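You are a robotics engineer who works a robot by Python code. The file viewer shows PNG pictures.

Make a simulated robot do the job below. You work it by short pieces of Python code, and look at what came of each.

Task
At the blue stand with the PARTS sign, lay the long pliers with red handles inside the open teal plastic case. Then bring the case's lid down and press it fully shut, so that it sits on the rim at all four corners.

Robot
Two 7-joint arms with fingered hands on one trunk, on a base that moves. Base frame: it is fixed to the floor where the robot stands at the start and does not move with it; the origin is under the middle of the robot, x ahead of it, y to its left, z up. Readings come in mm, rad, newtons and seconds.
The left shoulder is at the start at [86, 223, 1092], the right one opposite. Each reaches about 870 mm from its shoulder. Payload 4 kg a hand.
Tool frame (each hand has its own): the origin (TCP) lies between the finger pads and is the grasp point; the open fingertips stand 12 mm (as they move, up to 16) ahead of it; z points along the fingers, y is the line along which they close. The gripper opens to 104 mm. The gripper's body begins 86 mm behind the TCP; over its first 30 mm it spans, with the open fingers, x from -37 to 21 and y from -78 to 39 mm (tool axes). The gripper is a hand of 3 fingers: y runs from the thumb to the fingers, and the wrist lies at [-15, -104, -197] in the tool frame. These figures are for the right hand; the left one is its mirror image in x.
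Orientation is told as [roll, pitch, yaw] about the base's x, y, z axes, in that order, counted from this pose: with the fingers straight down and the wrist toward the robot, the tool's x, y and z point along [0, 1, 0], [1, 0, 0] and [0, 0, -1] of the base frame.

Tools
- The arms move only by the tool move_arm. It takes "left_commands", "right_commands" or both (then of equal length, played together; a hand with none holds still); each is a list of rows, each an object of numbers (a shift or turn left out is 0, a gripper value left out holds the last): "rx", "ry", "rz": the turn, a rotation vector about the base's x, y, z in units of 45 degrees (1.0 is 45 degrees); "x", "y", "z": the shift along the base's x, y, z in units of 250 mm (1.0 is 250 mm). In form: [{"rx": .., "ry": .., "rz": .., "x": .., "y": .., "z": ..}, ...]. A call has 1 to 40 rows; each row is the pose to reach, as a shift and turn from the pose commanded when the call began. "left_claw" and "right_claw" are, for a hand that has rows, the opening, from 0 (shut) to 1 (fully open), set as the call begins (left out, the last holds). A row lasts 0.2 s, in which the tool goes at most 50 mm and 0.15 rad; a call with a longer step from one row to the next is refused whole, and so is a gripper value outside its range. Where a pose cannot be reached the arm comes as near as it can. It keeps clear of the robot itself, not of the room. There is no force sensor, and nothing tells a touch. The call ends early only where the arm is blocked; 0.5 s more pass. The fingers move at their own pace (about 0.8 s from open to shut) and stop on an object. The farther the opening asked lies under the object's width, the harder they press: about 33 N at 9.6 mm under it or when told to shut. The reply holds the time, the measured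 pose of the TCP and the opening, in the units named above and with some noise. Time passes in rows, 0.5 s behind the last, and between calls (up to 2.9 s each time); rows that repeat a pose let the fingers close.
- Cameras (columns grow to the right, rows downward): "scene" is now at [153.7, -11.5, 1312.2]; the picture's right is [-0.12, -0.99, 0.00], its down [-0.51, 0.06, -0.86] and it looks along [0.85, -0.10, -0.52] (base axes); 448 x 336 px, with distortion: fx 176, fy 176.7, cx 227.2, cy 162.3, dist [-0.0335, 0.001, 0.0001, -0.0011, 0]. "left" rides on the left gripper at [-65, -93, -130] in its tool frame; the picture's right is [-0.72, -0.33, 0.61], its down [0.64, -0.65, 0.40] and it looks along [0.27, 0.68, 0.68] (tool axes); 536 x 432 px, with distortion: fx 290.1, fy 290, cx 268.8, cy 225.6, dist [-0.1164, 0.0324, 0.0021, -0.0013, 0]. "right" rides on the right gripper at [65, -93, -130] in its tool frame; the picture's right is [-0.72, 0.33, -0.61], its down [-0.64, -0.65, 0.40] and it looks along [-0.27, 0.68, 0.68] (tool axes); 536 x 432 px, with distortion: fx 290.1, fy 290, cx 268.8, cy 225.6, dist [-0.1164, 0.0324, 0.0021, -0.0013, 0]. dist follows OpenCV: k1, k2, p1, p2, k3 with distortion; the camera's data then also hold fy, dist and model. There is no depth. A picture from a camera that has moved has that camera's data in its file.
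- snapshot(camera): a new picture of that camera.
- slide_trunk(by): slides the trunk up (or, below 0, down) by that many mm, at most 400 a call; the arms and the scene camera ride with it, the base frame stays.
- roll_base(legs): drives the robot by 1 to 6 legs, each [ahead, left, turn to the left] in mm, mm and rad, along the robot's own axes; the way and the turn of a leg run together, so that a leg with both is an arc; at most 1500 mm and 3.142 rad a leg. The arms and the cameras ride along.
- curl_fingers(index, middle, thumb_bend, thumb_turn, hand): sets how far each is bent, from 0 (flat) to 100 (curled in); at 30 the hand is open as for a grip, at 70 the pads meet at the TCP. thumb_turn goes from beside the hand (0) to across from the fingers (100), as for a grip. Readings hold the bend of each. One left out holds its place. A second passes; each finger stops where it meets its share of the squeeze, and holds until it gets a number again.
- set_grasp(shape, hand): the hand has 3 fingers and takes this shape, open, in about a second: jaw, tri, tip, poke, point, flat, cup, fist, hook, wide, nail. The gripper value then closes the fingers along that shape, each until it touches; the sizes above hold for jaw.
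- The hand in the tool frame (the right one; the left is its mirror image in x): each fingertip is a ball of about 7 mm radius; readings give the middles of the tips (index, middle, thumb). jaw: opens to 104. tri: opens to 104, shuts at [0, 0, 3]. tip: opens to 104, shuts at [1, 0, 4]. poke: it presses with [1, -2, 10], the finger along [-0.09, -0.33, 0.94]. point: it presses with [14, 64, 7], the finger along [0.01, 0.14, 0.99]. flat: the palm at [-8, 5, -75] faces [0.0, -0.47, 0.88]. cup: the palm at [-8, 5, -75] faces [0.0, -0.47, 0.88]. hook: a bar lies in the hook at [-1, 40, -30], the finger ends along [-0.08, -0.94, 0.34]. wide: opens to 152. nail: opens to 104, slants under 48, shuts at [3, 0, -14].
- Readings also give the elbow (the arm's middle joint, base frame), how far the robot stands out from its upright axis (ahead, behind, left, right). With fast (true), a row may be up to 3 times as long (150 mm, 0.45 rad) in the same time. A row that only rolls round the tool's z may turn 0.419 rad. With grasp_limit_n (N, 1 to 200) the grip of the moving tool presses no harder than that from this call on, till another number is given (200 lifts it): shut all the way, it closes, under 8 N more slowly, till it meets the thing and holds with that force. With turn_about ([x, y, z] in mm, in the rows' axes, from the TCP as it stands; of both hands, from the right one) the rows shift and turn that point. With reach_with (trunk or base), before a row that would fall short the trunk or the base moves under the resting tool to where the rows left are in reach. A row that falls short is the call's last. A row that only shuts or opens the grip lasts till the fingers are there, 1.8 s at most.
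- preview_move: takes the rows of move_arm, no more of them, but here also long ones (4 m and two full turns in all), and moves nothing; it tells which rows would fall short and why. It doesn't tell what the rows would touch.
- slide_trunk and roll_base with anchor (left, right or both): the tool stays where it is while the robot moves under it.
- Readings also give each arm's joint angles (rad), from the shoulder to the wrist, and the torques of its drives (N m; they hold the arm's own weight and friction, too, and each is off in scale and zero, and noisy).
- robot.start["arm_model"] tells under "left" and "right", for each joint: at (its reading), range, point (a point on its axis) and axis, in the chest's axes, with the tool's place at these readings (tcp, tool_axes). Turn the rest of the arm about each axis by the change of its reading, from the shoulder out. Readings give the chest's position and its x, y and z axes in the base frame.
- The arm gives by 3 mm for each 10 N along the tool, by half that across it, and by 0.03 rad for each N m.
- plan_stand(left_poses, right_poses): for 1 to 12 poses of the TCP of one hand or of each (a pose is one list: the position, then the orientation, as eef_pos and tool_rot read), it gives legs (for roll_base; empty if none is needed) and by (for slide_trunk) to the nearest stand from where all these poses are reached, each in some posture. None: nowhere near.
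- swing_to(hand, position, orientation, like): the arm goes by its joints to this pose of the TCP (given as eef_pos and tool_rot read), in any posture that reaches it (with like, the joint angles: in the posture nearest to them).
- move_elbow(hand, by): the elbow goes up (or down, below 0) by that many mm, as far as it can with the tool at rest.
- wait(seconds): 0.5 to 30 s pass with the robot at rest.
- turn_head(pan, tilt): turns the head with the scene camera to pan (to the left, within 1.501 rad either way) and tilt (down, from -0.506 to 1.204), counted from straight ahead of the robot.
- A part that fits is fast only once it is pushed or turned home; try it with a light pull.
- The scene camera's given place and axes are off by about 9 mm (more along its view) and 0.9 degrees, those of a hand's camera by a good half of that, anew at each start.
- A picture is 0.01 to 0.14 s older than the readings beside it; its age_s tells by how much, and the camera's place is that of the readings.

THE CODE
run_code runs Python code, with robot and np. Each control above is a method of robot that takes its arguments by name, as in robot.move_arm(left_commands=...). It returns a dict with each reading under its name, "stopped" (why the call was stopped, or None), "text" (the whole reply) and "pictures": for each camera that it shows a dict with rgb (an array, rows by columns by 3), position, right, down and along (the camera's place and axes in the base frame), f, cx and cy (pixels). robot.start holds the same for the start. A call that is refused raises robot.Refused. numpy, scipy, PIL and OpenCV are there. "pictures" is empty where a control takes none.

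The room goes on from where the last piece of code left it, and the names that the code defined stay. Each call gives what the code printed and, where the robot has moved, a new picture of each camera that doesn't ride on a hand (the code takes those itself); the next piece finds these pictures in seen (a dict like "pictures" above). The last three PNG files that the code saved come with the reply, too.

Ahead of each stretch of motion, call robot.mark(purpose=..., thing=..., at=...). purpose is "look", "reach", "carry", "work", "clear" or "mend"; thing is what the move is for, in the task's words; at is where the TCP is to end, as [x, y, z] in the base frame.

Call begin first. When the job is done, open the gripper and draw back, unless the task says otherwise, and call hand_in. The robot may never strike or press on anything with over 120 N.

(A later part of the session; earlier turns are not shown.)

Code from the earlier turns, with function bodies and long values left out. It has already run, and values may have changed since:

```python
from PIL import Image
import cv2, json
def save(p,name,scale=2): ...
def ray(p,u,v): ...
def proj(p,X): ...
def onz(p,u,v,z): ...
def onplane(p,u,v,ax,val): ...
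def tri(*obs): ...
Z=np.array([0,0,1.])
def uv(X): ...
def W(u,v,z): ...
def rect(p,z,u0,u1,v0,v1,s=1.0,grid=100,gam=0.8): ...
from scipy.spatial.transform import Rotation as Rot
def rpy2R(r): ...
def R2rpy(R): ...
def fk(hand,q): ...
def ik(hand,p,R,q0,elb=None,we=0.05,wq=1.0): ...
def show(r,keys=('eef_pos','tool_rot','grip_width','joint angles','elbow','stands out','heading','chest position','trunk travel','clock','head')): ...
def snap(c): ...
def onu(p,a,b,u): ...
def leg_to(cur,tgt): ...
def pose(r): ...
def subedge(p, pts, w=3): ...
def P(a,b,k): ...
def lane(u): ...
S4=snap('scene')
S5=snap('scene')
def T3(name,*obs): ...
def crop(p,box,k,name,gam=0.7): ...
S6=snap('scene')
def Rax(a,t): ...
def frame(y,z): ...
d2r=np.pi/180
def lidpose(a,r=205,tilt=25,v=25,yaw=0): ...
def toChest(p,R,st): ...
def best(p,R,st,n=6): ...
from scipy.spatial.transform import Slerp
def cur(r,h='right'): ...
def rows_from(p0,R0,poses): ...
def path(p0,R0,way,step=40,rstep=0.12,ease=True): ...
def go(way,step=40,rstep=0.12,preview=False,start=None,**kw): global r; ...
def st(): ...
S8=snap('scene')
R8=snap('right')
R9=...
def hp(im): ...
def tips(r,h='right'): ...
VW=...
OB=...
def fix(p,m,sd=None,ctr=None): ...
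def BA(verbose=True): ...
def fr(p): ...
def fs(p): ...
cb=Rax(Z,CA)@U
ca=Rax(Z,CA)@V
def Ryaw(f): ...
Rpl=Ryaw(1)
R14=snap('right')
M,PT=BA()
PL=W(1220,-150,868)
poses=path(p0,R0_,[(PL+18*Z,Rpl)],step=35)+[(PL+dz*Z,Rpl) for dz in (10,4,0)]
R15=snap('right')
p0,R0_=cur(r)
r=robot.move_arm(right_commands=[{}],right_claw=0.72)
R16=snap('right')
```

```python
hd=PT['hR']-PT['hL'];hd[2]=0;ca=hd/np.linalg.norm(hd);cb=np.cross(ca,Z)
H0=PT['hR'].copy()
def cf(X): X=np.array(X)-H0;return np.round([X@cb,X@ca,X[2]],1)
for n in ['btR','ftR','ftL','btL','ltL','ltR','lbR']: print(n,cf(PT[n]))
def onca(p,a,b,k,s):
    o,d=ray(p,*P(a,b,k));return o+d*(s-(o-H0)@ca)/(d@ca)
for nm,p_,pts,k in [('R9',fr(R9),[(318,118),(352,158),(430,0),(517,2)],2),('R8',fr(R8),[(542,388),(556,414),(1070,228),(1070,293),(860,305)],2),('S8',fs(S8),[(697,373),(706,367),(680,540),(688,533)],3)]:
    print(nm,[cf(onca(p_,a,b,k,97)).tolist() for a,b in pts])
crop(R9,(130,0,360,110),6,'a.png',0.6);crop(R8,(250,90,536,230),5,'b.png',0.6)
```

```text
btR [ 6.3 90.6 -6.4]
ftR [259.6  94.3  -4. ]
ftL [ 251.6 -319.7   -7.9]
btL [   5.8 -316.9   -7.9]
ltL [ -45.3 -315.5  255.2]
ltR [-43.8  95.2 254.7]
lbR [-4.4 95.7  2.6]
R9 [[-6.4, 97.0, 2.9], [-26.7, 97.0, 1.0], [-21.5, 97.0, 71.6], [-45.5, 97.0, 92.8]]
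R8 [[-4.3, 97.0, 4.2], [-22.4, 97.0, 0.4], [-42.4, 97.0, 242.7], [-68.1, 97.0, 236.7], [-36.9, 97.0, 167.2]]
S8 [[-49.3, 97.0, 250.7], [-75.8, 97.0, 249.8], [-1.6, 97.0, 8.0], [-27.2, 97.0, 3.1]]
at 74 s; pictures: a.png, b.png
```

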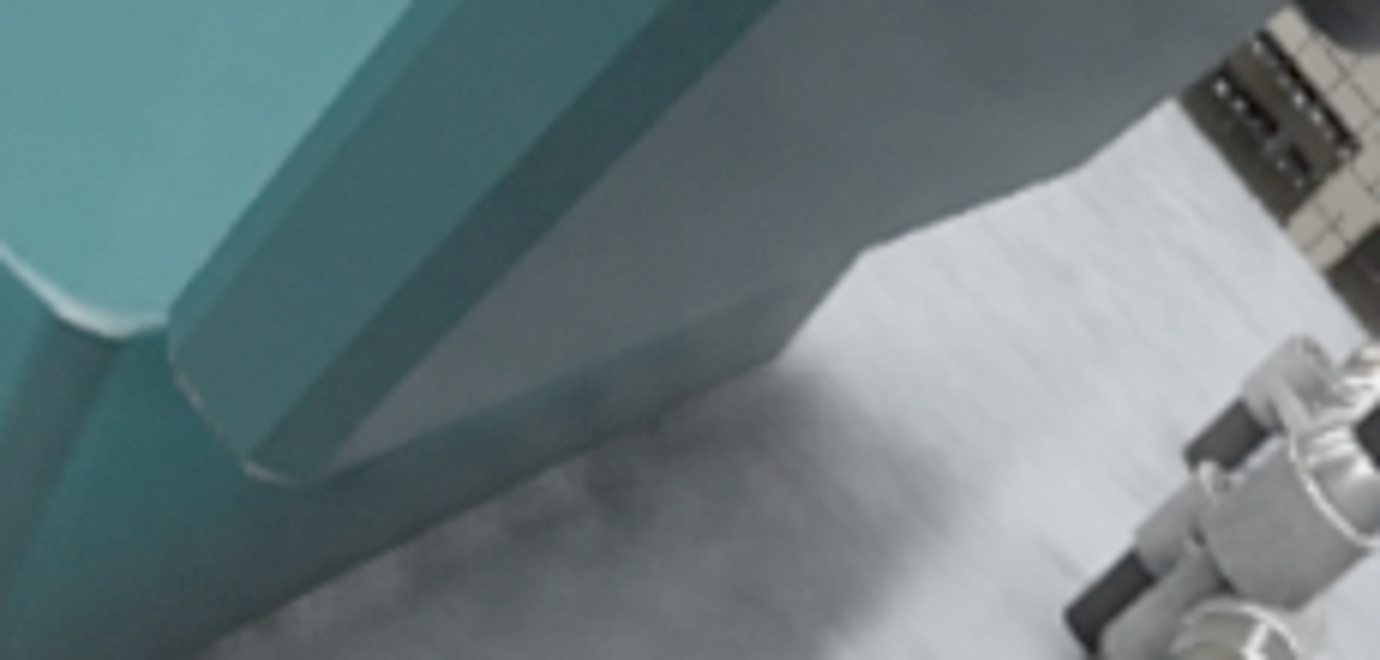

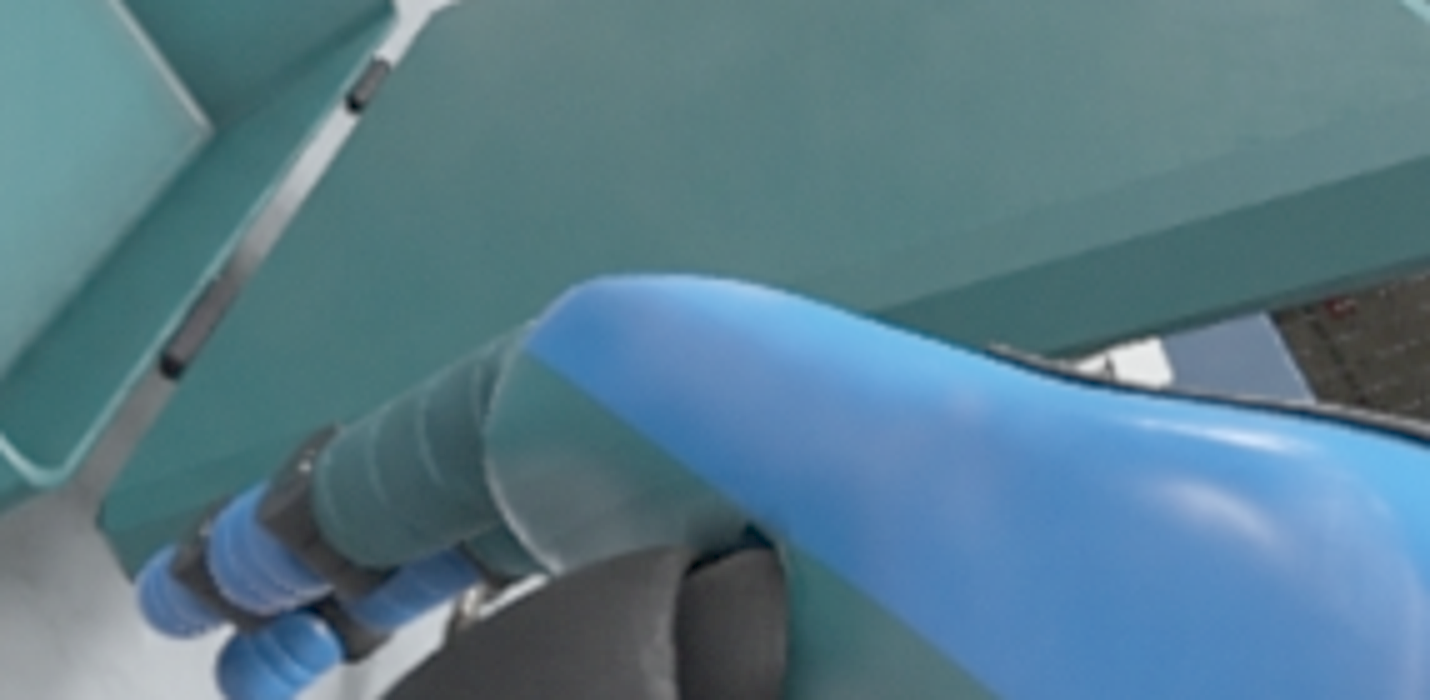

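```python
def LP(a,s=70,rr=222,nm=15,tilt=25):
    e=np.cos(a*d2r)*cb+np.sin(a*d2r)*Z;n=-np.sin(a*d2r)*cb+np.cos(a*d2r)*Z
    return H0+rr*e+nm*n+s*ca, frame(n,-ca*np.cos(tilt*d2r)-n*np.sin(tilt*d2r))
p,R=cur(r)
ppre,Rpre=LP(99,s=150)
sl=Slerp([0,1],Rot.from_matrix([R,Rpre]))
way=[(p+np.array([0,0,70.]),R),(W(1215,-115,1030),sl(0.06).as_matrix()),(W(1165,40,1120),sl(0.5).as_matrix()),(W(1110,120,1165),sl(0.8).as_matrix()),(ppre,Rpre)]
ps=path(p,R,way,step=44,rstep=0.135)
def lidclear(X,a=99):
    e=np.cos(a*d2r)*cb+np.sin(a*d2r)*Z;n=-np.sin(a*d2r)*cb+np.cos(a*d2r)*Z
    d=X-H0;l=np.array([d@e,d@n,d@ca]);return np.linalg.norm(np.maximum(np.maximum(np.array([0,0,-320])-l,l-np.array([262,27,98])),0))
for p_,R_ in ps:
    pts=[p_+R_@np.array(t,float) for t in [(6,45,4),(-11,45,4),(0,55,-40),(0,-46,3)]]
    print(uv(p_),[int(lidclear(t)) for t in pts],'wrist',uv(p_+R_@np.array([-15,-104,-197.])))
arc=[LP(a) for a in (99,85,70,55,40,25,15,7)]+[LP(7,s=130)]
o=robot.preview_move(right_commands=rows_from(p,R,ps+arc));print(len(ps),o['text'])
```

```text
[1220. -150.  888.] [122, 121, 88, 197] wrist [1326. -153. 1085.]
[1220. -150.  931.] [97, 96, 78, 183] wrist [1326. -153. 1128.]
[1219. -142.  976.] [86, 86, 82, 177] wrist [1323. -137. 1174.]
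[1216. -123. 1018.] [88, 88, 84, 178] wrist [1318. -109. 1216.]
[1212. -103. 1044.] [87, 87, 82, 178] wrist [1309.  -69. 1242.]
[1206.  -77. 1063.] [83, 82, 75, 173] wrist [1295.  -17. 1258.]
[1197.  -48. 1079.] [76, 74, 66, 166] wrist [1279.   39. 1268.]
[1187.  -18. 1093.] [67, 65, 55, 157] wrist [1261.   94. 1271.]
[1176.   12. 1106.] [57, 55, 43, 147] wrist [1243.  147. 1270.]
[1166.   38. 1119.] [48, 46, 33, 137] wrist [1226.  195. 1266.]
[1154.   65. 1132.] [38, 37, 38, 128] wrist [1207.  240. 1260.]
[1139.   93. 1144.] [35, 40, 60, 123] wrist [1186.  284. 1250.]
[1124.  114. 1156.] [44, 51, 80, 122] wrist [1164.  318. 1237.]
[1109.  120. 1166.] [47, 52, 85, 116] wrist [1144.  333. 1221.]
[1090.  116. 1175.] [41, 44, 80, 101] wrist [1119.  335. 1203.]
[1064.  110. 1182.] [36, 37, 81, 83] wrist [1090.  332. 1183.]
[1050.  107. 1186.] [39, 39, 84, 74] wrist [1074.  328. 1173.]
17 every row is in reach
right fingertips at the last pose, as now bent (base frame): [[1302.0, -204.0, 1049.0], [1286.0, -200.0, 1047.0], [1316.0, -166.0, 968.0]]
at 74 s; pictures: scene
```

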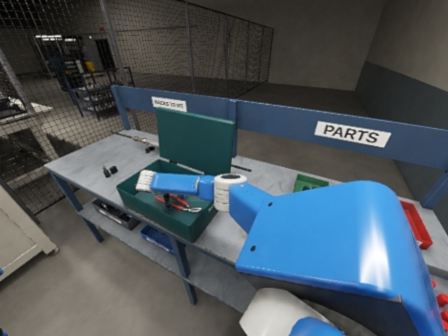

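```python
go(way[:2],step=44)
R17=snap('right');save(R17,'a.png',2)
robot.mark(purpose="reach", thing="lid of the teal case", at=LP(99)[0].round().tolist())
go(way[2:],step=44,rstep=0.135)
R18=snap('right');r18=r;S18=snap('scene');crop(R18,(0,0,536,432),2,'right.png',0.8);crop(S18,(90,60,330,260),5,'b.png')
```

```text
stopped None | tcp uv [1215.9 -116.  1029. ] y [-0.999  0.035 -0.029] z [ 0.028 -0.028 -0.999] grip 76.2 
  q [0.962, 0.951, -0.723, 1.504, 0.67, -1.927, 1.791] elbow [1235.  209. 1179.] tau [15.81, 7.92, 6.78, 1.14, -0.55, 0.07, -0.03] t 75.3
stopped None | tcp uv [1049.5  108.2 1186.8] y [-0.915 -0.378 -0.139] z [ 0.372 -0.926  0.066] grip 76.2 
  q [-0.293, 0.763, 0.86, 1.827, 1.66, -0.731, 1.03] elbow [1294.  521. 1036.] tau [1.75, 13.06, 6.02, 4.03, 0.35, 0.77, -0.1] t 79.5
at 80 s; pictures: scene, a.png, right.png, b.png
```

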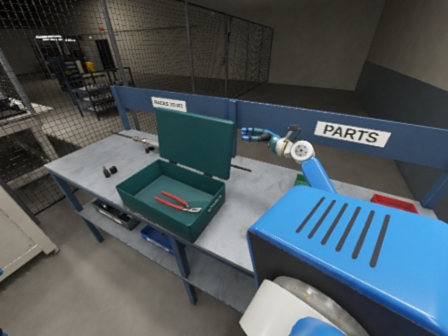

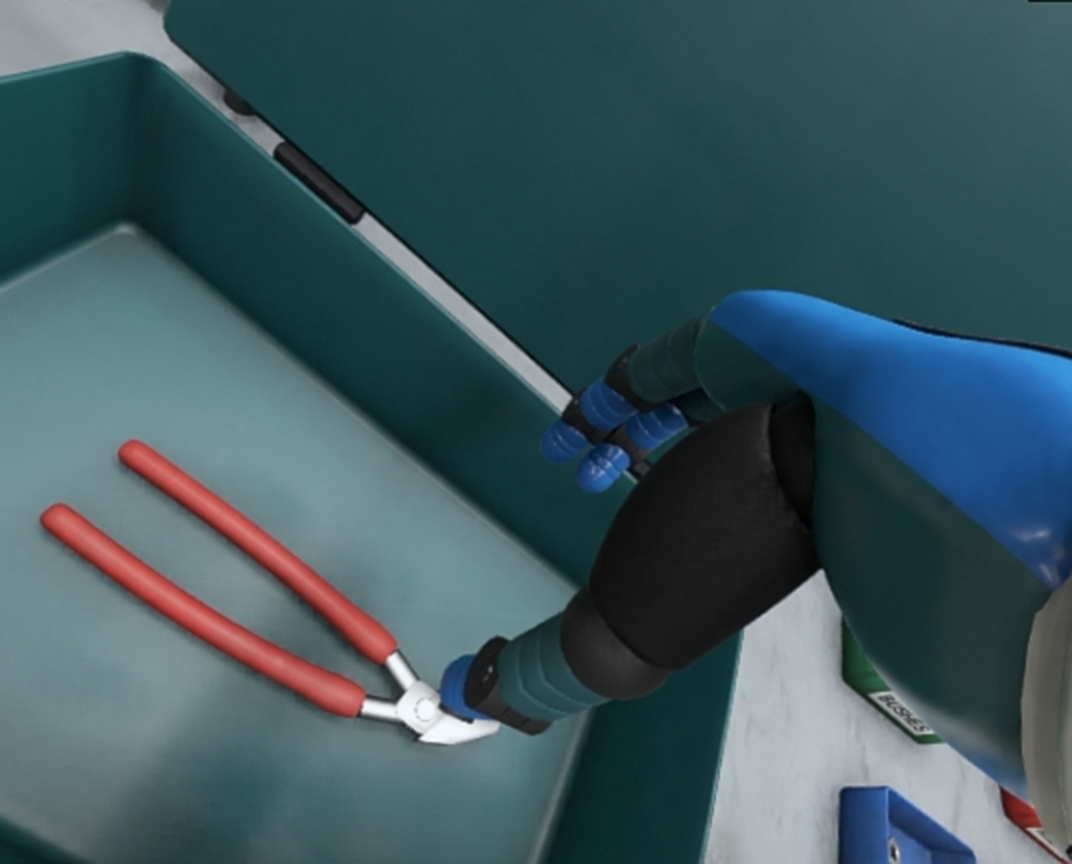

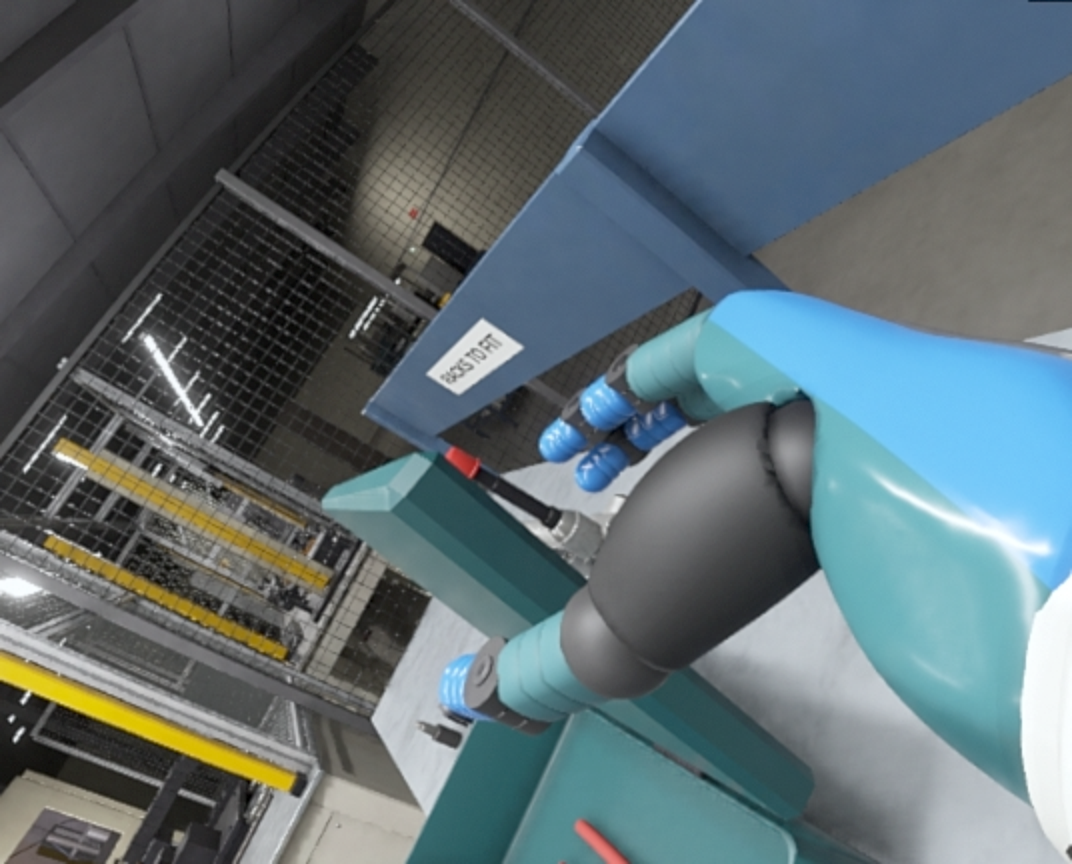

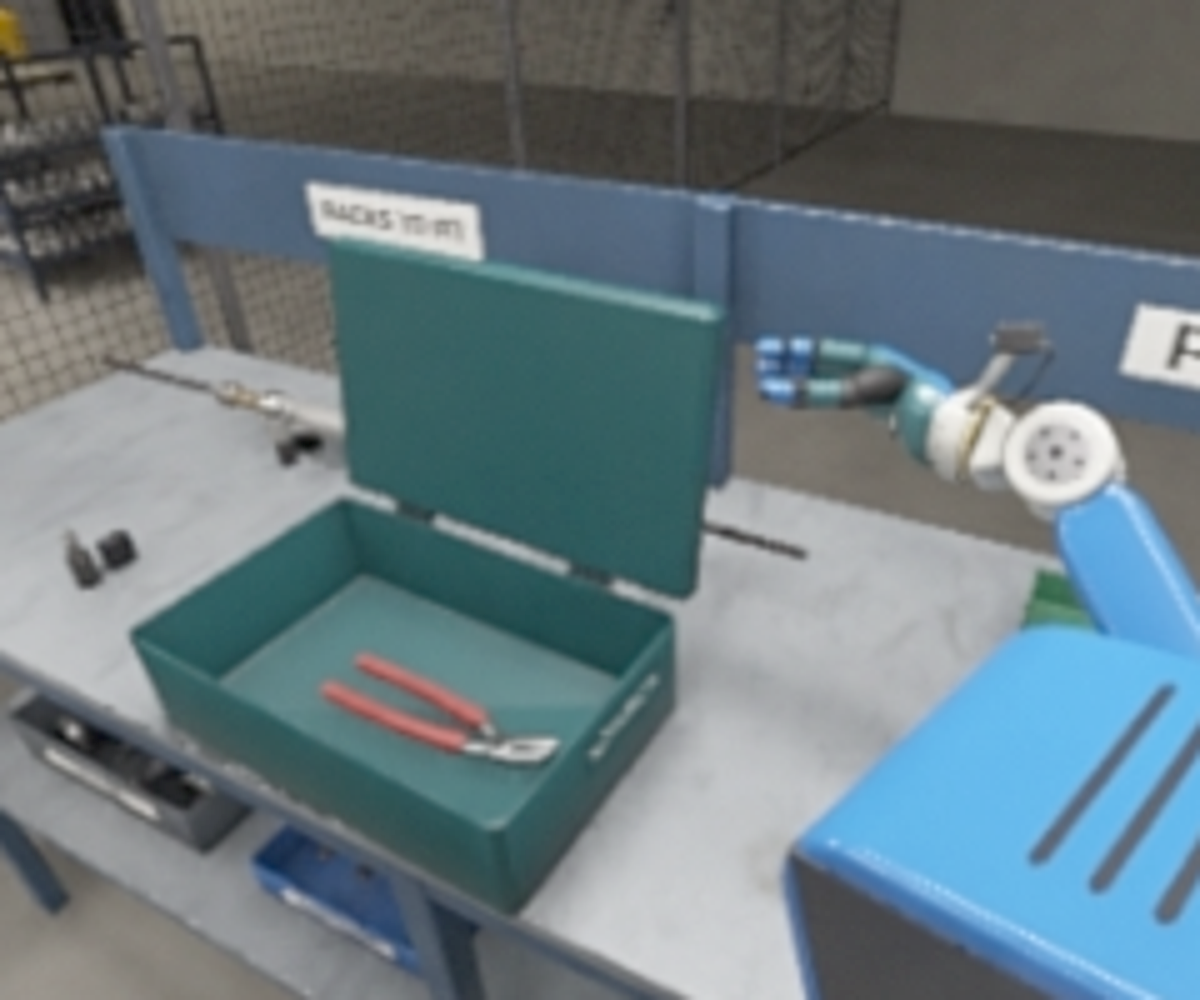

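```python
def lf(X,a=99):
    e=np.cos(a*d2r)*cb+np.sin(a*d2r)*Z;n=-np.sin(a*d2r)*cb+np.cos(a*d2r)*Z;d=X-H0;return np.round([d@e,d@n,d@ca],1)
for nm,pt,s in [('inner top',(390,510),92),('side in top',(400,497),98),('side out top',(432,462),98),('outer top',(420,454),92),('outer mid',(586,578),98),('inner mid',(520,640),92),('outer bot',(814,778),98),('inner bot',(795,820),96)]:
    print(nm,lf(onca(fr(R18),*pt,2,s)))
def drawlid(p,a,k=2,gam=0.8):
    im=cv2.resize(p['rgb'],None,fx=k,fy=k,interpolation=cv2.INTER_CUBIC);im=(255*(im/255.)**gam).astype(np.uint8)
    e=np.cos(a*d2r)*cb+np.sin(a*d2r)*Z;n=-np.sin(a*d2r)*cb+np.cos(a*d2r)*Z
    def box(o,A,B,C_,col):
        import itertools
        cs=list(itertools.product((0,1),repeat=3))
        for i in cs:
            for j in cs:
                if i<j and sum(abs(np.subtract(i,j)))==1:
                    X=np.array([o+np.dot(np.array(i)*(1-t)+np.array(j)*t,[A,B,C_]) for t in np.linspace(0,1,15)])
                    d=X-p['position'];ok=(d@p['along'])/np.linalg.norm(d,axis=1)>0.5
                    if ok.sum()>1: cv2.polylines(im,[((proj(p,X[ok])+0.5)*k).astype(np.int32)],False,col,1)
    box(H0-321*ca,262*e,27*n,419*ca,(255,255,0))
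    box(H0-321*ca+3*cb-5*Z,258*cb,-115*Z,418*ca,(255,0,255))
    return im
Image.fromarray(drawlid(fr(R18),99)).save('a.png')
```

```text
inner top [255.3   6.5  92. ]
side in top [256.3  11.7  98. ]
side out top [255.1  29.3  98. ]
outer top [259.7  30.   92. ]
outer mid [175.6  33.   98. ]
inner mid [182.2  -2.4  92. ]
outer bot [ 0.8 28.  98. ]
inner bot [-2.   5.3 96. ]
at 80 s; pictures: a.png
```

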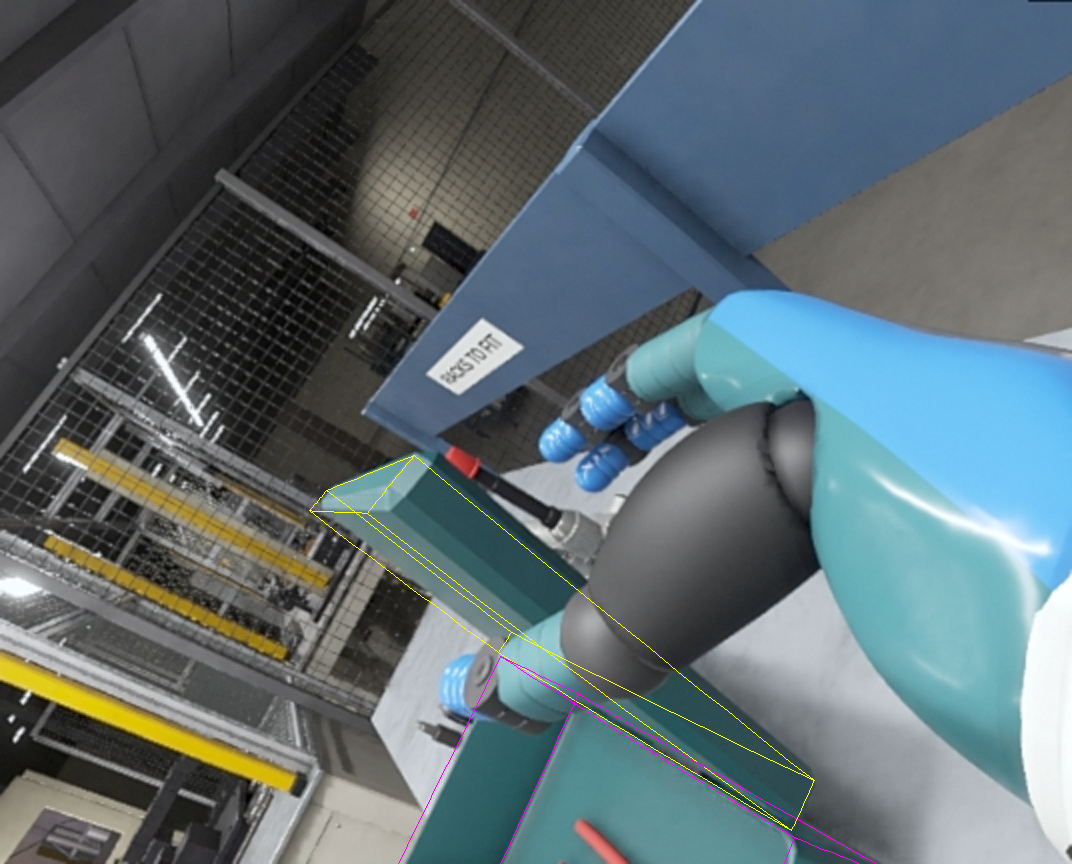

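```python
go([LP(100,s=69,nm=16)],step=30)
R19=snap('right');Image.fromarray(drawlid(fr(R19),100)).save('a.png')
robot.mark(purpose="work", thing="lid of the teal case", at=LP(8)[0].round().tolist())
p0,R0_=cur(r)
angs=[100,99.5,98,95,91,86,80,74,68,62,57,55]
r=robot.move_arm(right_commands=rows_from(p0,R0_,[LP(a,s=69,nm=16) for a in angs]),right_claw=0.40);st();print(r['right_fingertips'])
R20=snap('right');S20=snap('scene');Image.fromarray(drawlid(fr(R20),55)).save('b.png');Image.fromarray(drawlid(fs(S20),55,k=5)[400:1300,450:1600]).save('c.png')
```

```text
stopped None | tcp uv [1041.5   25.7 1186.3] y [-0.912 -0.38  -0.154] z [ 0.374 -0.925  0.07 ] grip 76.2 
  q [-0.11, 0.841, 0.663, 1.712, 1.517, -0.639, 1.133] elbow [1263.  470. 1043.] tau [5.1, 13.6, 6.24, 3.42, 0.42, 0.8, -0.11] t 80.8
stopped None | tcp uv [1209.5   16.4 1158.8] y [-0.766 -0.387  0.513] z [ 0.305 -0.922 -0.239] grip 40.9 
  q [-0.302, 0.66, 0.489, 2.218, 0.969, -0.379, 0.873] elbow [1320.  515. 1005.] tau [3.49, 9.63, 5.48, 3.65, 0.09, 1.22, -0.02] t 83.6
[[6.2, 27.9, 4.0], [-10.8, 28.1, 3.6], [-0.6, -29.3, 2.8]]
at 84 s; pictures: scene, a.png, b.png, c.png
```

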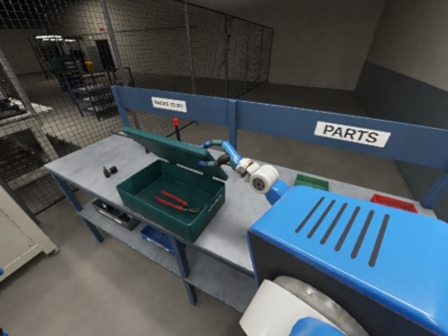

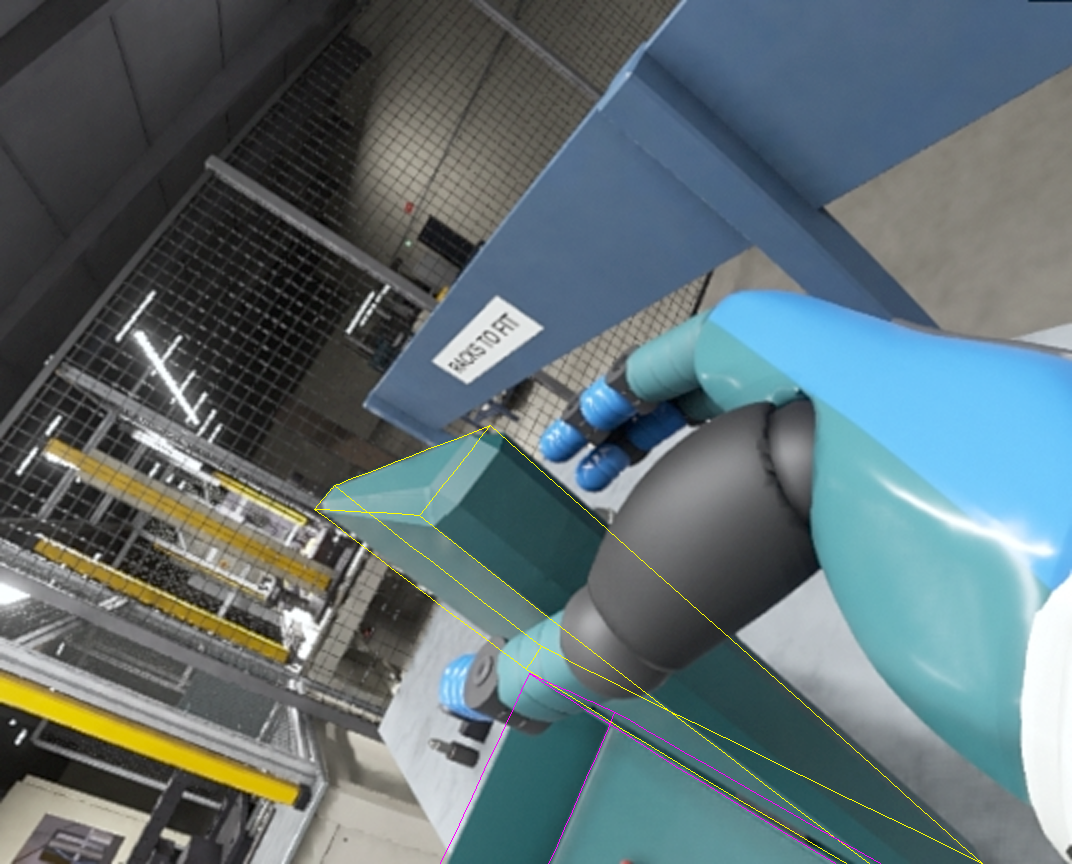

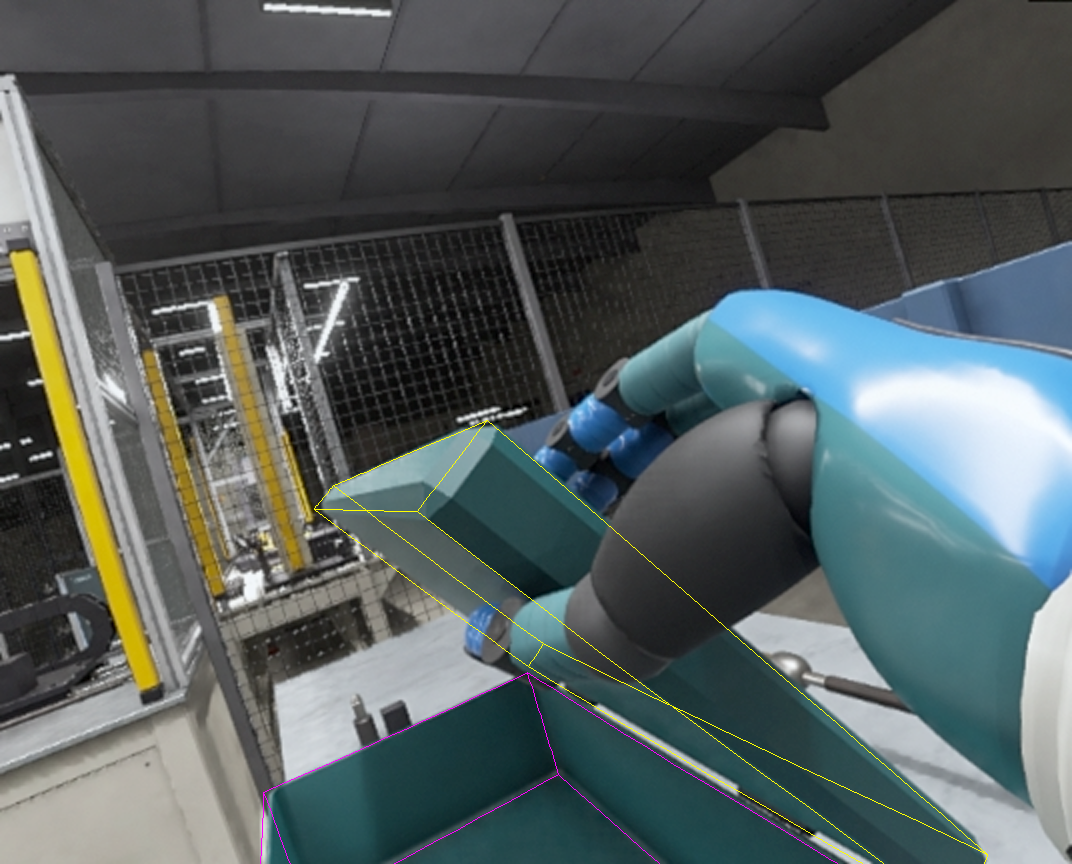

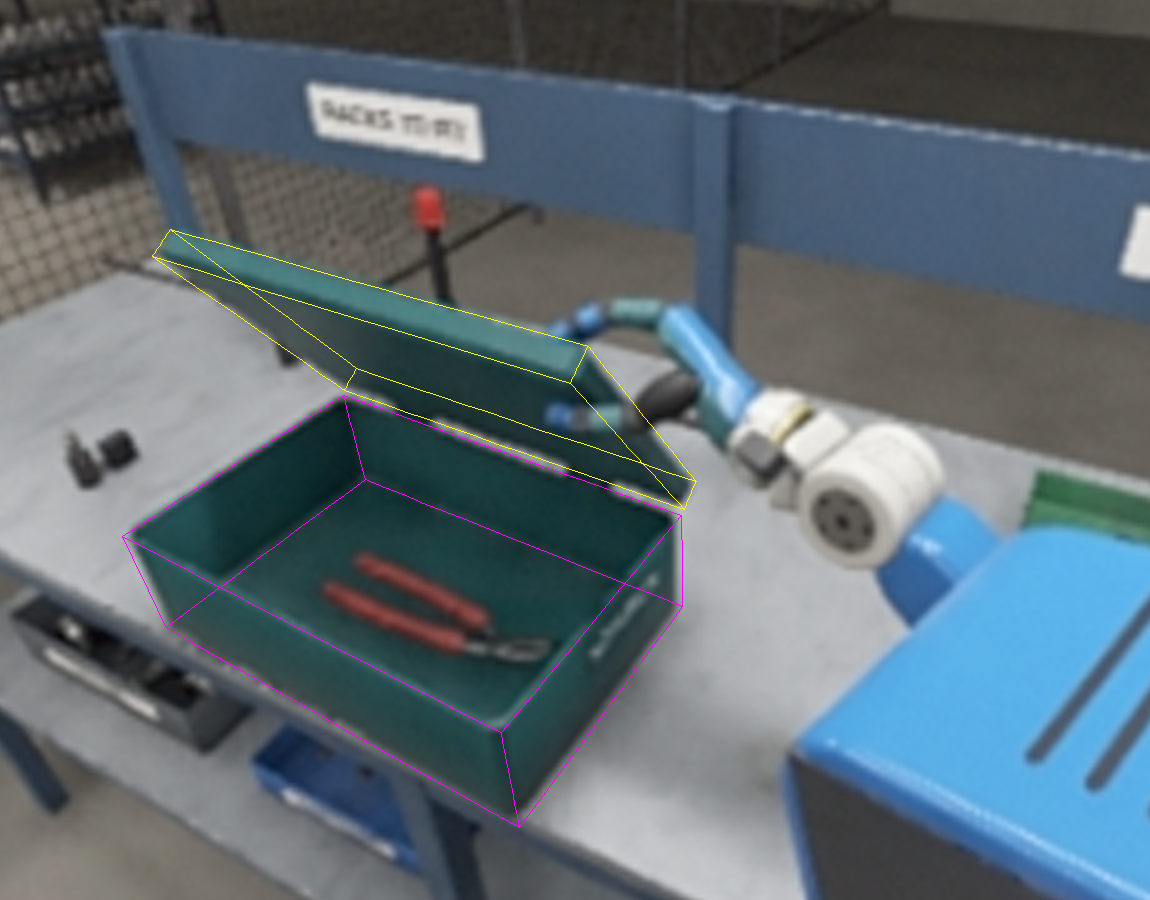

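```python
print('blue bin back-left top',uv(tri((fr(R17),*P(841,789,2)),(fs(S6),*P(925,175,3)),(fs(S5),*P(896,580,3)))[0]), 'front-left top',uv(tri((fs(S5),*P(950,655,3)),(fs(S4),*P(1019,475,3)))[0]),'yellow',uv(tri((fs(S5),*P(1094,652,3)),(fs(S4),*P(1080,531,3)))[0]))
def chest(r): return np.array(r['chest position']),np.array(r['chest axes']).T
def trace(poses,q=None,wq=1.0):
    c,A=chest(r);q=np.array(r['right_joint angles']) if q is None else q
    for p_,R_ in poses:
        q,e,er,pts=ik('right',A.T@(p_-c),A.T@R_,q,wq=wq)
        print(uv(p_),q.round(2),round(e,1),'elbow',uv(A@pts[3]+c),'wrist',uv(A@pts[5]+c))
    return q
trace([LP(a,s=69,nm=16) for a in (55,45,35,25,15,8)]+[LP(8,s=125,nm=16)])
print()
_=trace([LP(a,s=69,nm=16,tilt=t) for a,t in ((55,25),(45,26),(35,28),(25,30),(15,32),(8,33))])
```

```text
blue bin back-left top [1112.  328.  881.] front-left top [1323.  325.  889.] yellow [1327.  525.  892.]
[1210.   18. 1160.] [-0.3   0.66  0.49  2.21  0.97 -0.38  0.87] 0.0 elbow [1319.  516. 1006.] wrist [1221.  241. 1141.]
[1241.   17. 1137.] [-0.34  0.63  0.4   2.26  0.85 -0.29  0.75] 0.0 elbow [1333.  526. 1001.] wrist [1249.  239. 1119.]
[1268.   15. 1110.] [-0.39  0.61  0.3   2.28  0.74 -0.19  0.62] 0.0 elbow [1345.  538.  999.] wrist [1273.  238. 1092.]
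[1290.   14. 1077.] [-0.42  0.61  0.2   2.26  0.62 -0.07  0.5 ] 0.0 elbow [1352.  547. 1000.] wrist [1292.  237. 1061.]
[1306.   13. 1042.] [-0.44  0.61  0.1   2.21  0.51  0.04  0.39] 0.0 elbow [1357.  553. 1001.] wrist [1305.  237. 1027.]
[1313.   13. 1016.] [-0.45  0.61  0.04  2.16  0.43  0.12  0.31] 0.0 elbow [1359.  554. 1000.] wrist [1310.  236. 1003.]
[1316.   69. 1016.] [-0.64  0.65  0.09  2.24  0.43  0.23  0.34] 0.0 elbow [1370.  607. 1034.] wrist [1313.  292. 1003.]

[1210.   18. 1160.] [-0.3   0.66  0.49  2.21  0.97 -0.38  0.87] 0.0 elbow [1319.  516. 1006.] wrist [1221.  241. 1141.]
[1241.   17. 1137.] [-0.35  0.66  0.4   2.26  0.87 -0.29  0.75] 0.0 elbow [1327.  529. 1007.] wrist [1246.  240. 1122.]
[1268.   15. 1110.] [-0.39  0.68  0.31  2.28  0.78 -0.22  0.64] 0.0 elbow [1329.  541. 1012.] wrist [1266.  239. 1101.]
[1290.   14. 1077.] [-0.42  0.69  0.22  2.28  0.68 -0.15  0.53] 0.0 elbow [1331.  549. 1016.] wrist [1284.  238. 1078.]
[1306.   13. 1042.] [-0.44  0.69  0.13  2.26  0.57 -0.11  0.41] 0.0 elbow [1335.  554. 1016.] wrist [1298.  237. 1054.]
[1313.   13. 1016.] [-0.45  0.68  0.08  2.23  0.48 -0.07  0.33] 0.0 elbow [1339.  555. 1014.] wrist [1306.  236. 1033.]
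at 84 s; pictures: none, as the robot has not moved
```

```python
p0,R0_=cur(r)
angs=[52,47,41,35,29,23,18,14,11,8.5,7]
r=robot.move_arm(right_commands=rows_from(p0,R0_,[LP(a,s=69,nm=16) for a in angs]));st();print(r['right_fingertips'],[cf(t) for t in tips(r)])
R21=snap('right');S21=snap('scene');Image.fromarray(drawlid(fr(R21),7)).save('b.png');crop(S21,(90,100,320,260),5,'c.png')
```

```text
stopped None | tcp uv [1314.5   14.5 1009.7] y [-0.131 -0.416  0.9  ] z [ 0.004 -0.908 -0.419] grip 40.8 
  q [-0.463, 0.606, 0.037, 2.162, 0.431, 0.145, 0.284] elbow [1363.  555. 1002.] tau [2.64, 6.55, 4.92, 5.76, 0.25, 1.37, 0.04] t 86.2
[[6.2, 27.9, 4.0], [-10.8, 28.1, 3.6], [-0.6, -29.3, 2.8]] [array([222.2,  55.2,  64.8]), array([205.3,  55.5,  63.1]), array([221.8,  80.4,  13. ])]
at 86 s; pictures: scene, b.png, c.png
```

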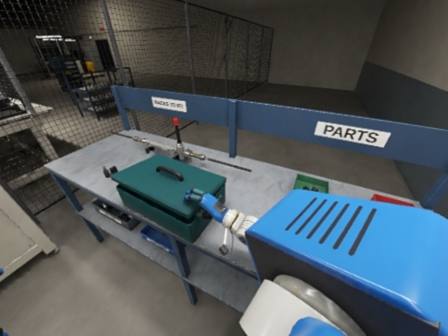

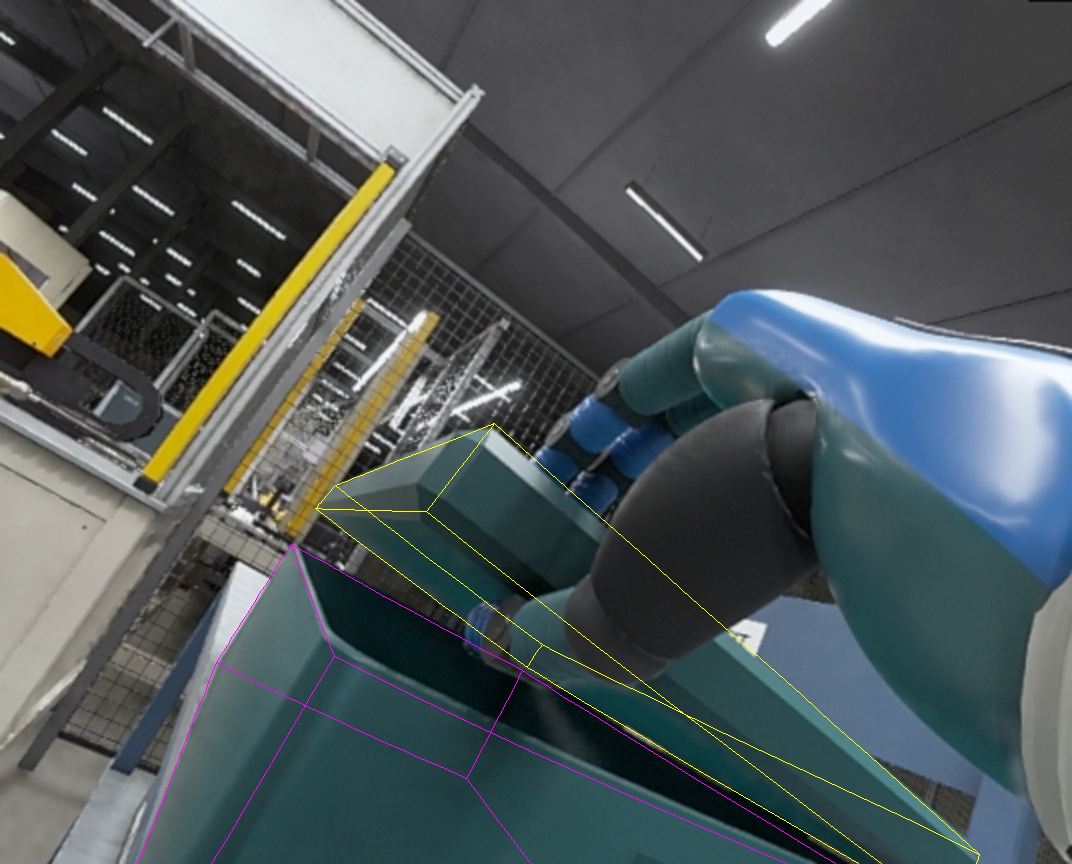

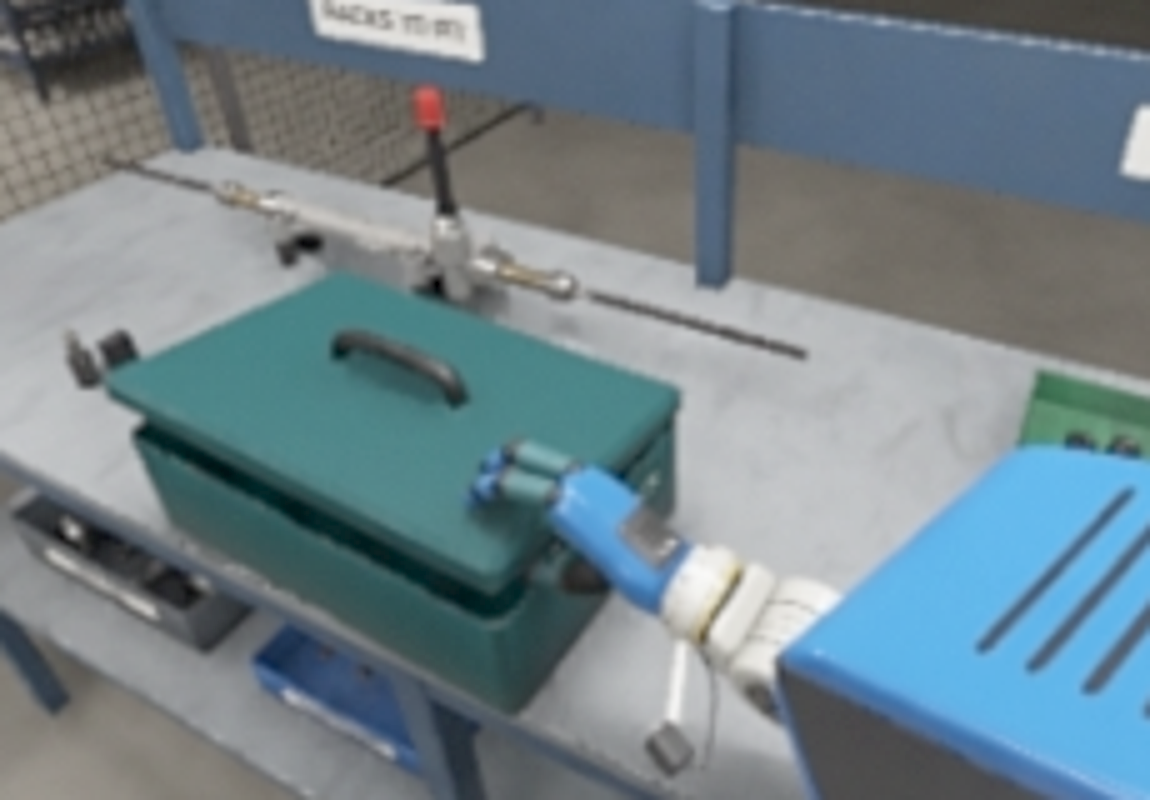

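```python
p0,R0_=cur(r)
seq=[(6.5,75),(6.1,81),(5.8,86),(5.6,90),(5.5,94),(5.5,99),(5.5,107),(6,120)]
r=robot.move_arm(right_commands=rows_from(p0,R0_,[LP(a,s=s,nm=16) for a,s in seq]));st();print(r['right_fingertips'],[cf(t) for t in tips(r)])
R22=snap('right');S22=snap('scene');crop(R22,(0,130,536,432),2.5,'a.png',0.7);Image.fromarray(drawlid(fr(R22),0)).save('b.png');crop(S22,(90,100,320,260),5,'c.png')
```

```text
stopped None | tcp uv [1315.6   62.9 1010.9] y [-0.109 -0.416  0.903] z [ 0.004 -0.908 -0.418] grip 40.1 
  q [-0.63, 0.656, 0.075, 2.224, 0.431, 0.255, 0.304] elbow [1368.  603. 1031.] tau [-0.04, 6.66, 4.8, 4.83, 0.16, 1.01, -0.03] t 88.9
[[6.2, 27.9, 4.0], [-10.8, 28.1, 3.6], [-0.6, -29.3, 2.8]] [array([221.7, 103.6,  66. ]), array([204.7, 103.7,  64.6]), array([219.9, 128.7,  14.1])]
at 89 s; pictures: scene, a.png, b.png, c.png
```

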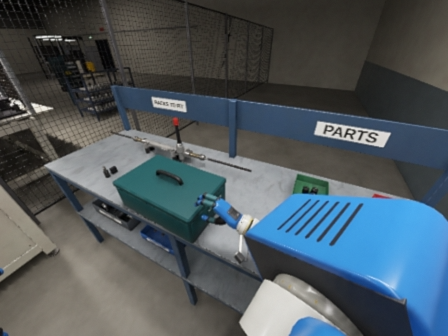

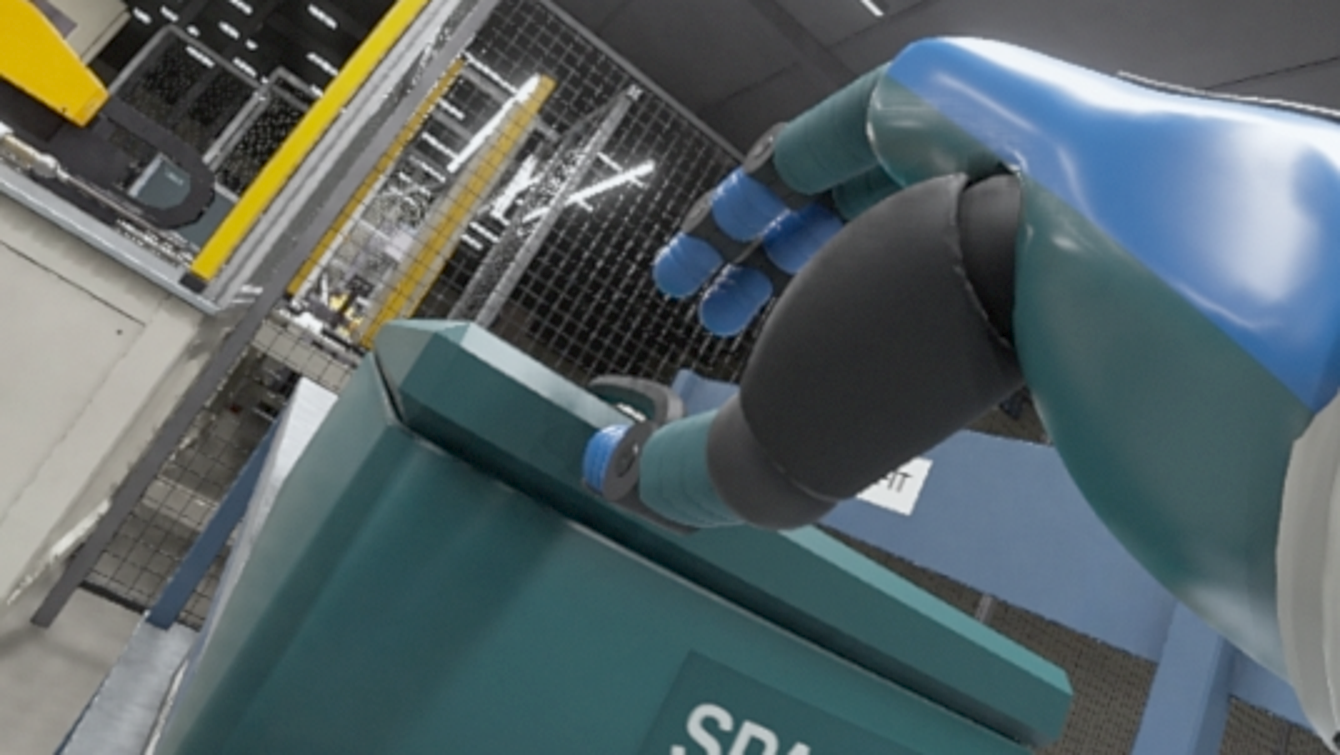

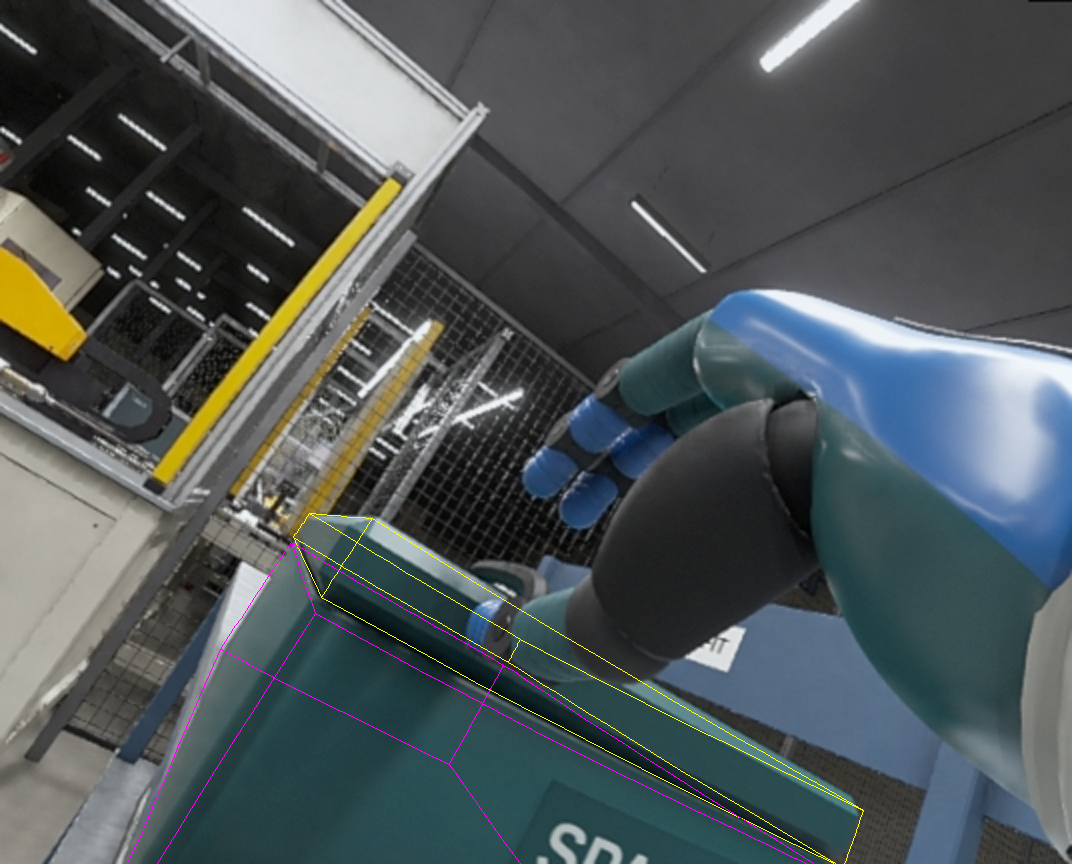

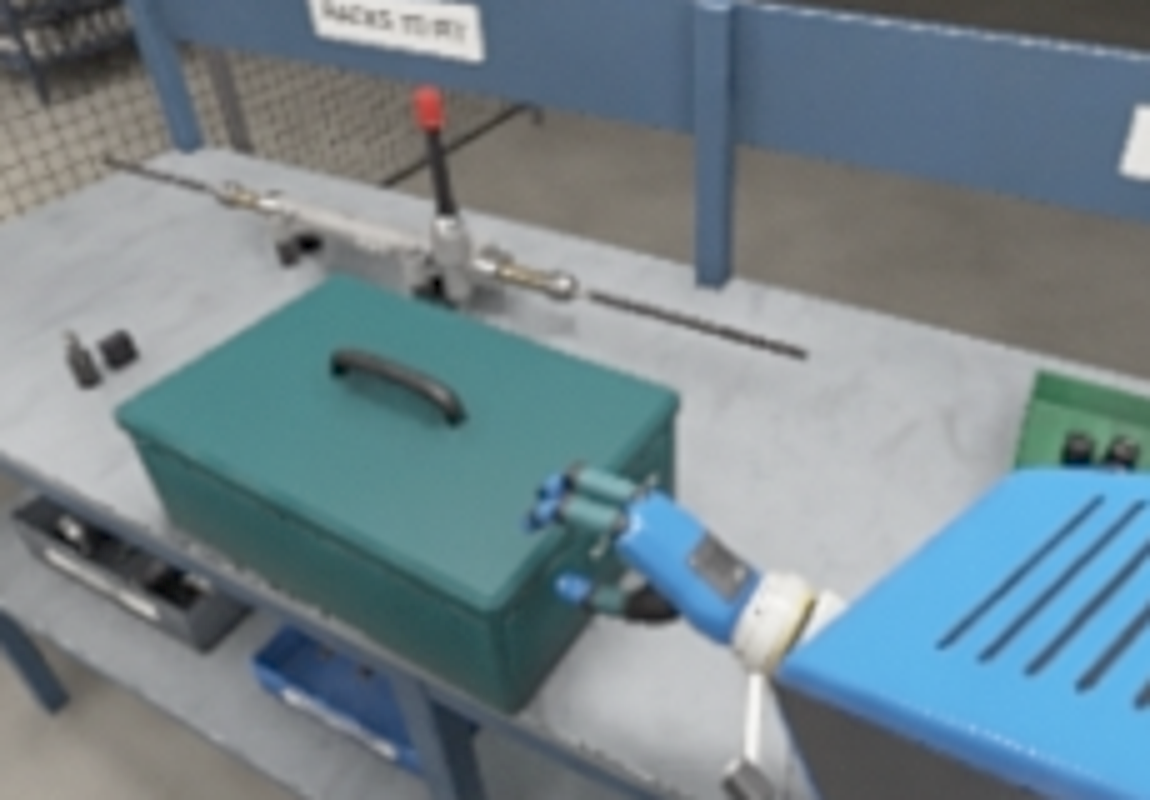

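```python
def C(b,a,z): return np.array([H0[0],H0[1],0])+b*cb+a*ca+z*Z
p,R=cur(r);Rp=frame(-ca,-Z);sl=Slerp([0,1],Rot.from_matrix([R,Rp]))
way=[(C(224,105,1050),sl(0.15).as_matrix()),(C(228,0,1062),sl(0.62).as_matrix()),(C(232,-108,1025),Rp)]
robot.mark(purpose="reach", thing="lid of the teal case", at=C(232,-108,1007).round().tolist())
o=go(way+[(C(232,-108,995),Rp)],preview=True)
if 'fall short' not in o['text']:
    go(way,step=42,rstep=0.135,right_claw=0.0);print(r['right_fingertips'],[cf(t) for t in tips(r)])
    R23=snap('right');r23=r;Image.fromarray(drawlid(fr(R23),0)).save('b.png')
crop(R22,(130,240,290,350),8,'a.png',0.7)
```

```text
12 every row is in reach
right fingertips at the last pose, as now bent (base frame): [[1263.0, -443.0, 990.0], [1246.0, -439.0, 990.0], [1270.0, -387.0, 991.0]]
stopped None | tcp uv [1320.3 -163.3 1022.8] y [-0.047 -0.999 -0.008] z [ 0.001  0.008 -1.   ] grip 0.1 
  q [0.744, 0.885, -0.436, 1.649, 0.908, -1.328, 0.358] elbow [1242.  240. 1123.] tau [14.45, 8.1, 6.52, 2.38, -0.13, 0.54, 0.04] t 91.4
[[7.5, 1.3, 4.1], [-11.6, 0.1, 2.1], [-0.8, -0.5, 0.6]] [array([ 240.9, -108. ,   49.6]), array([ 221.8, -106.8,   51.6]), array([ 232.6, -106.2,   53.1])]
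at 91 s; pictures: scene, b.png, a.png
```

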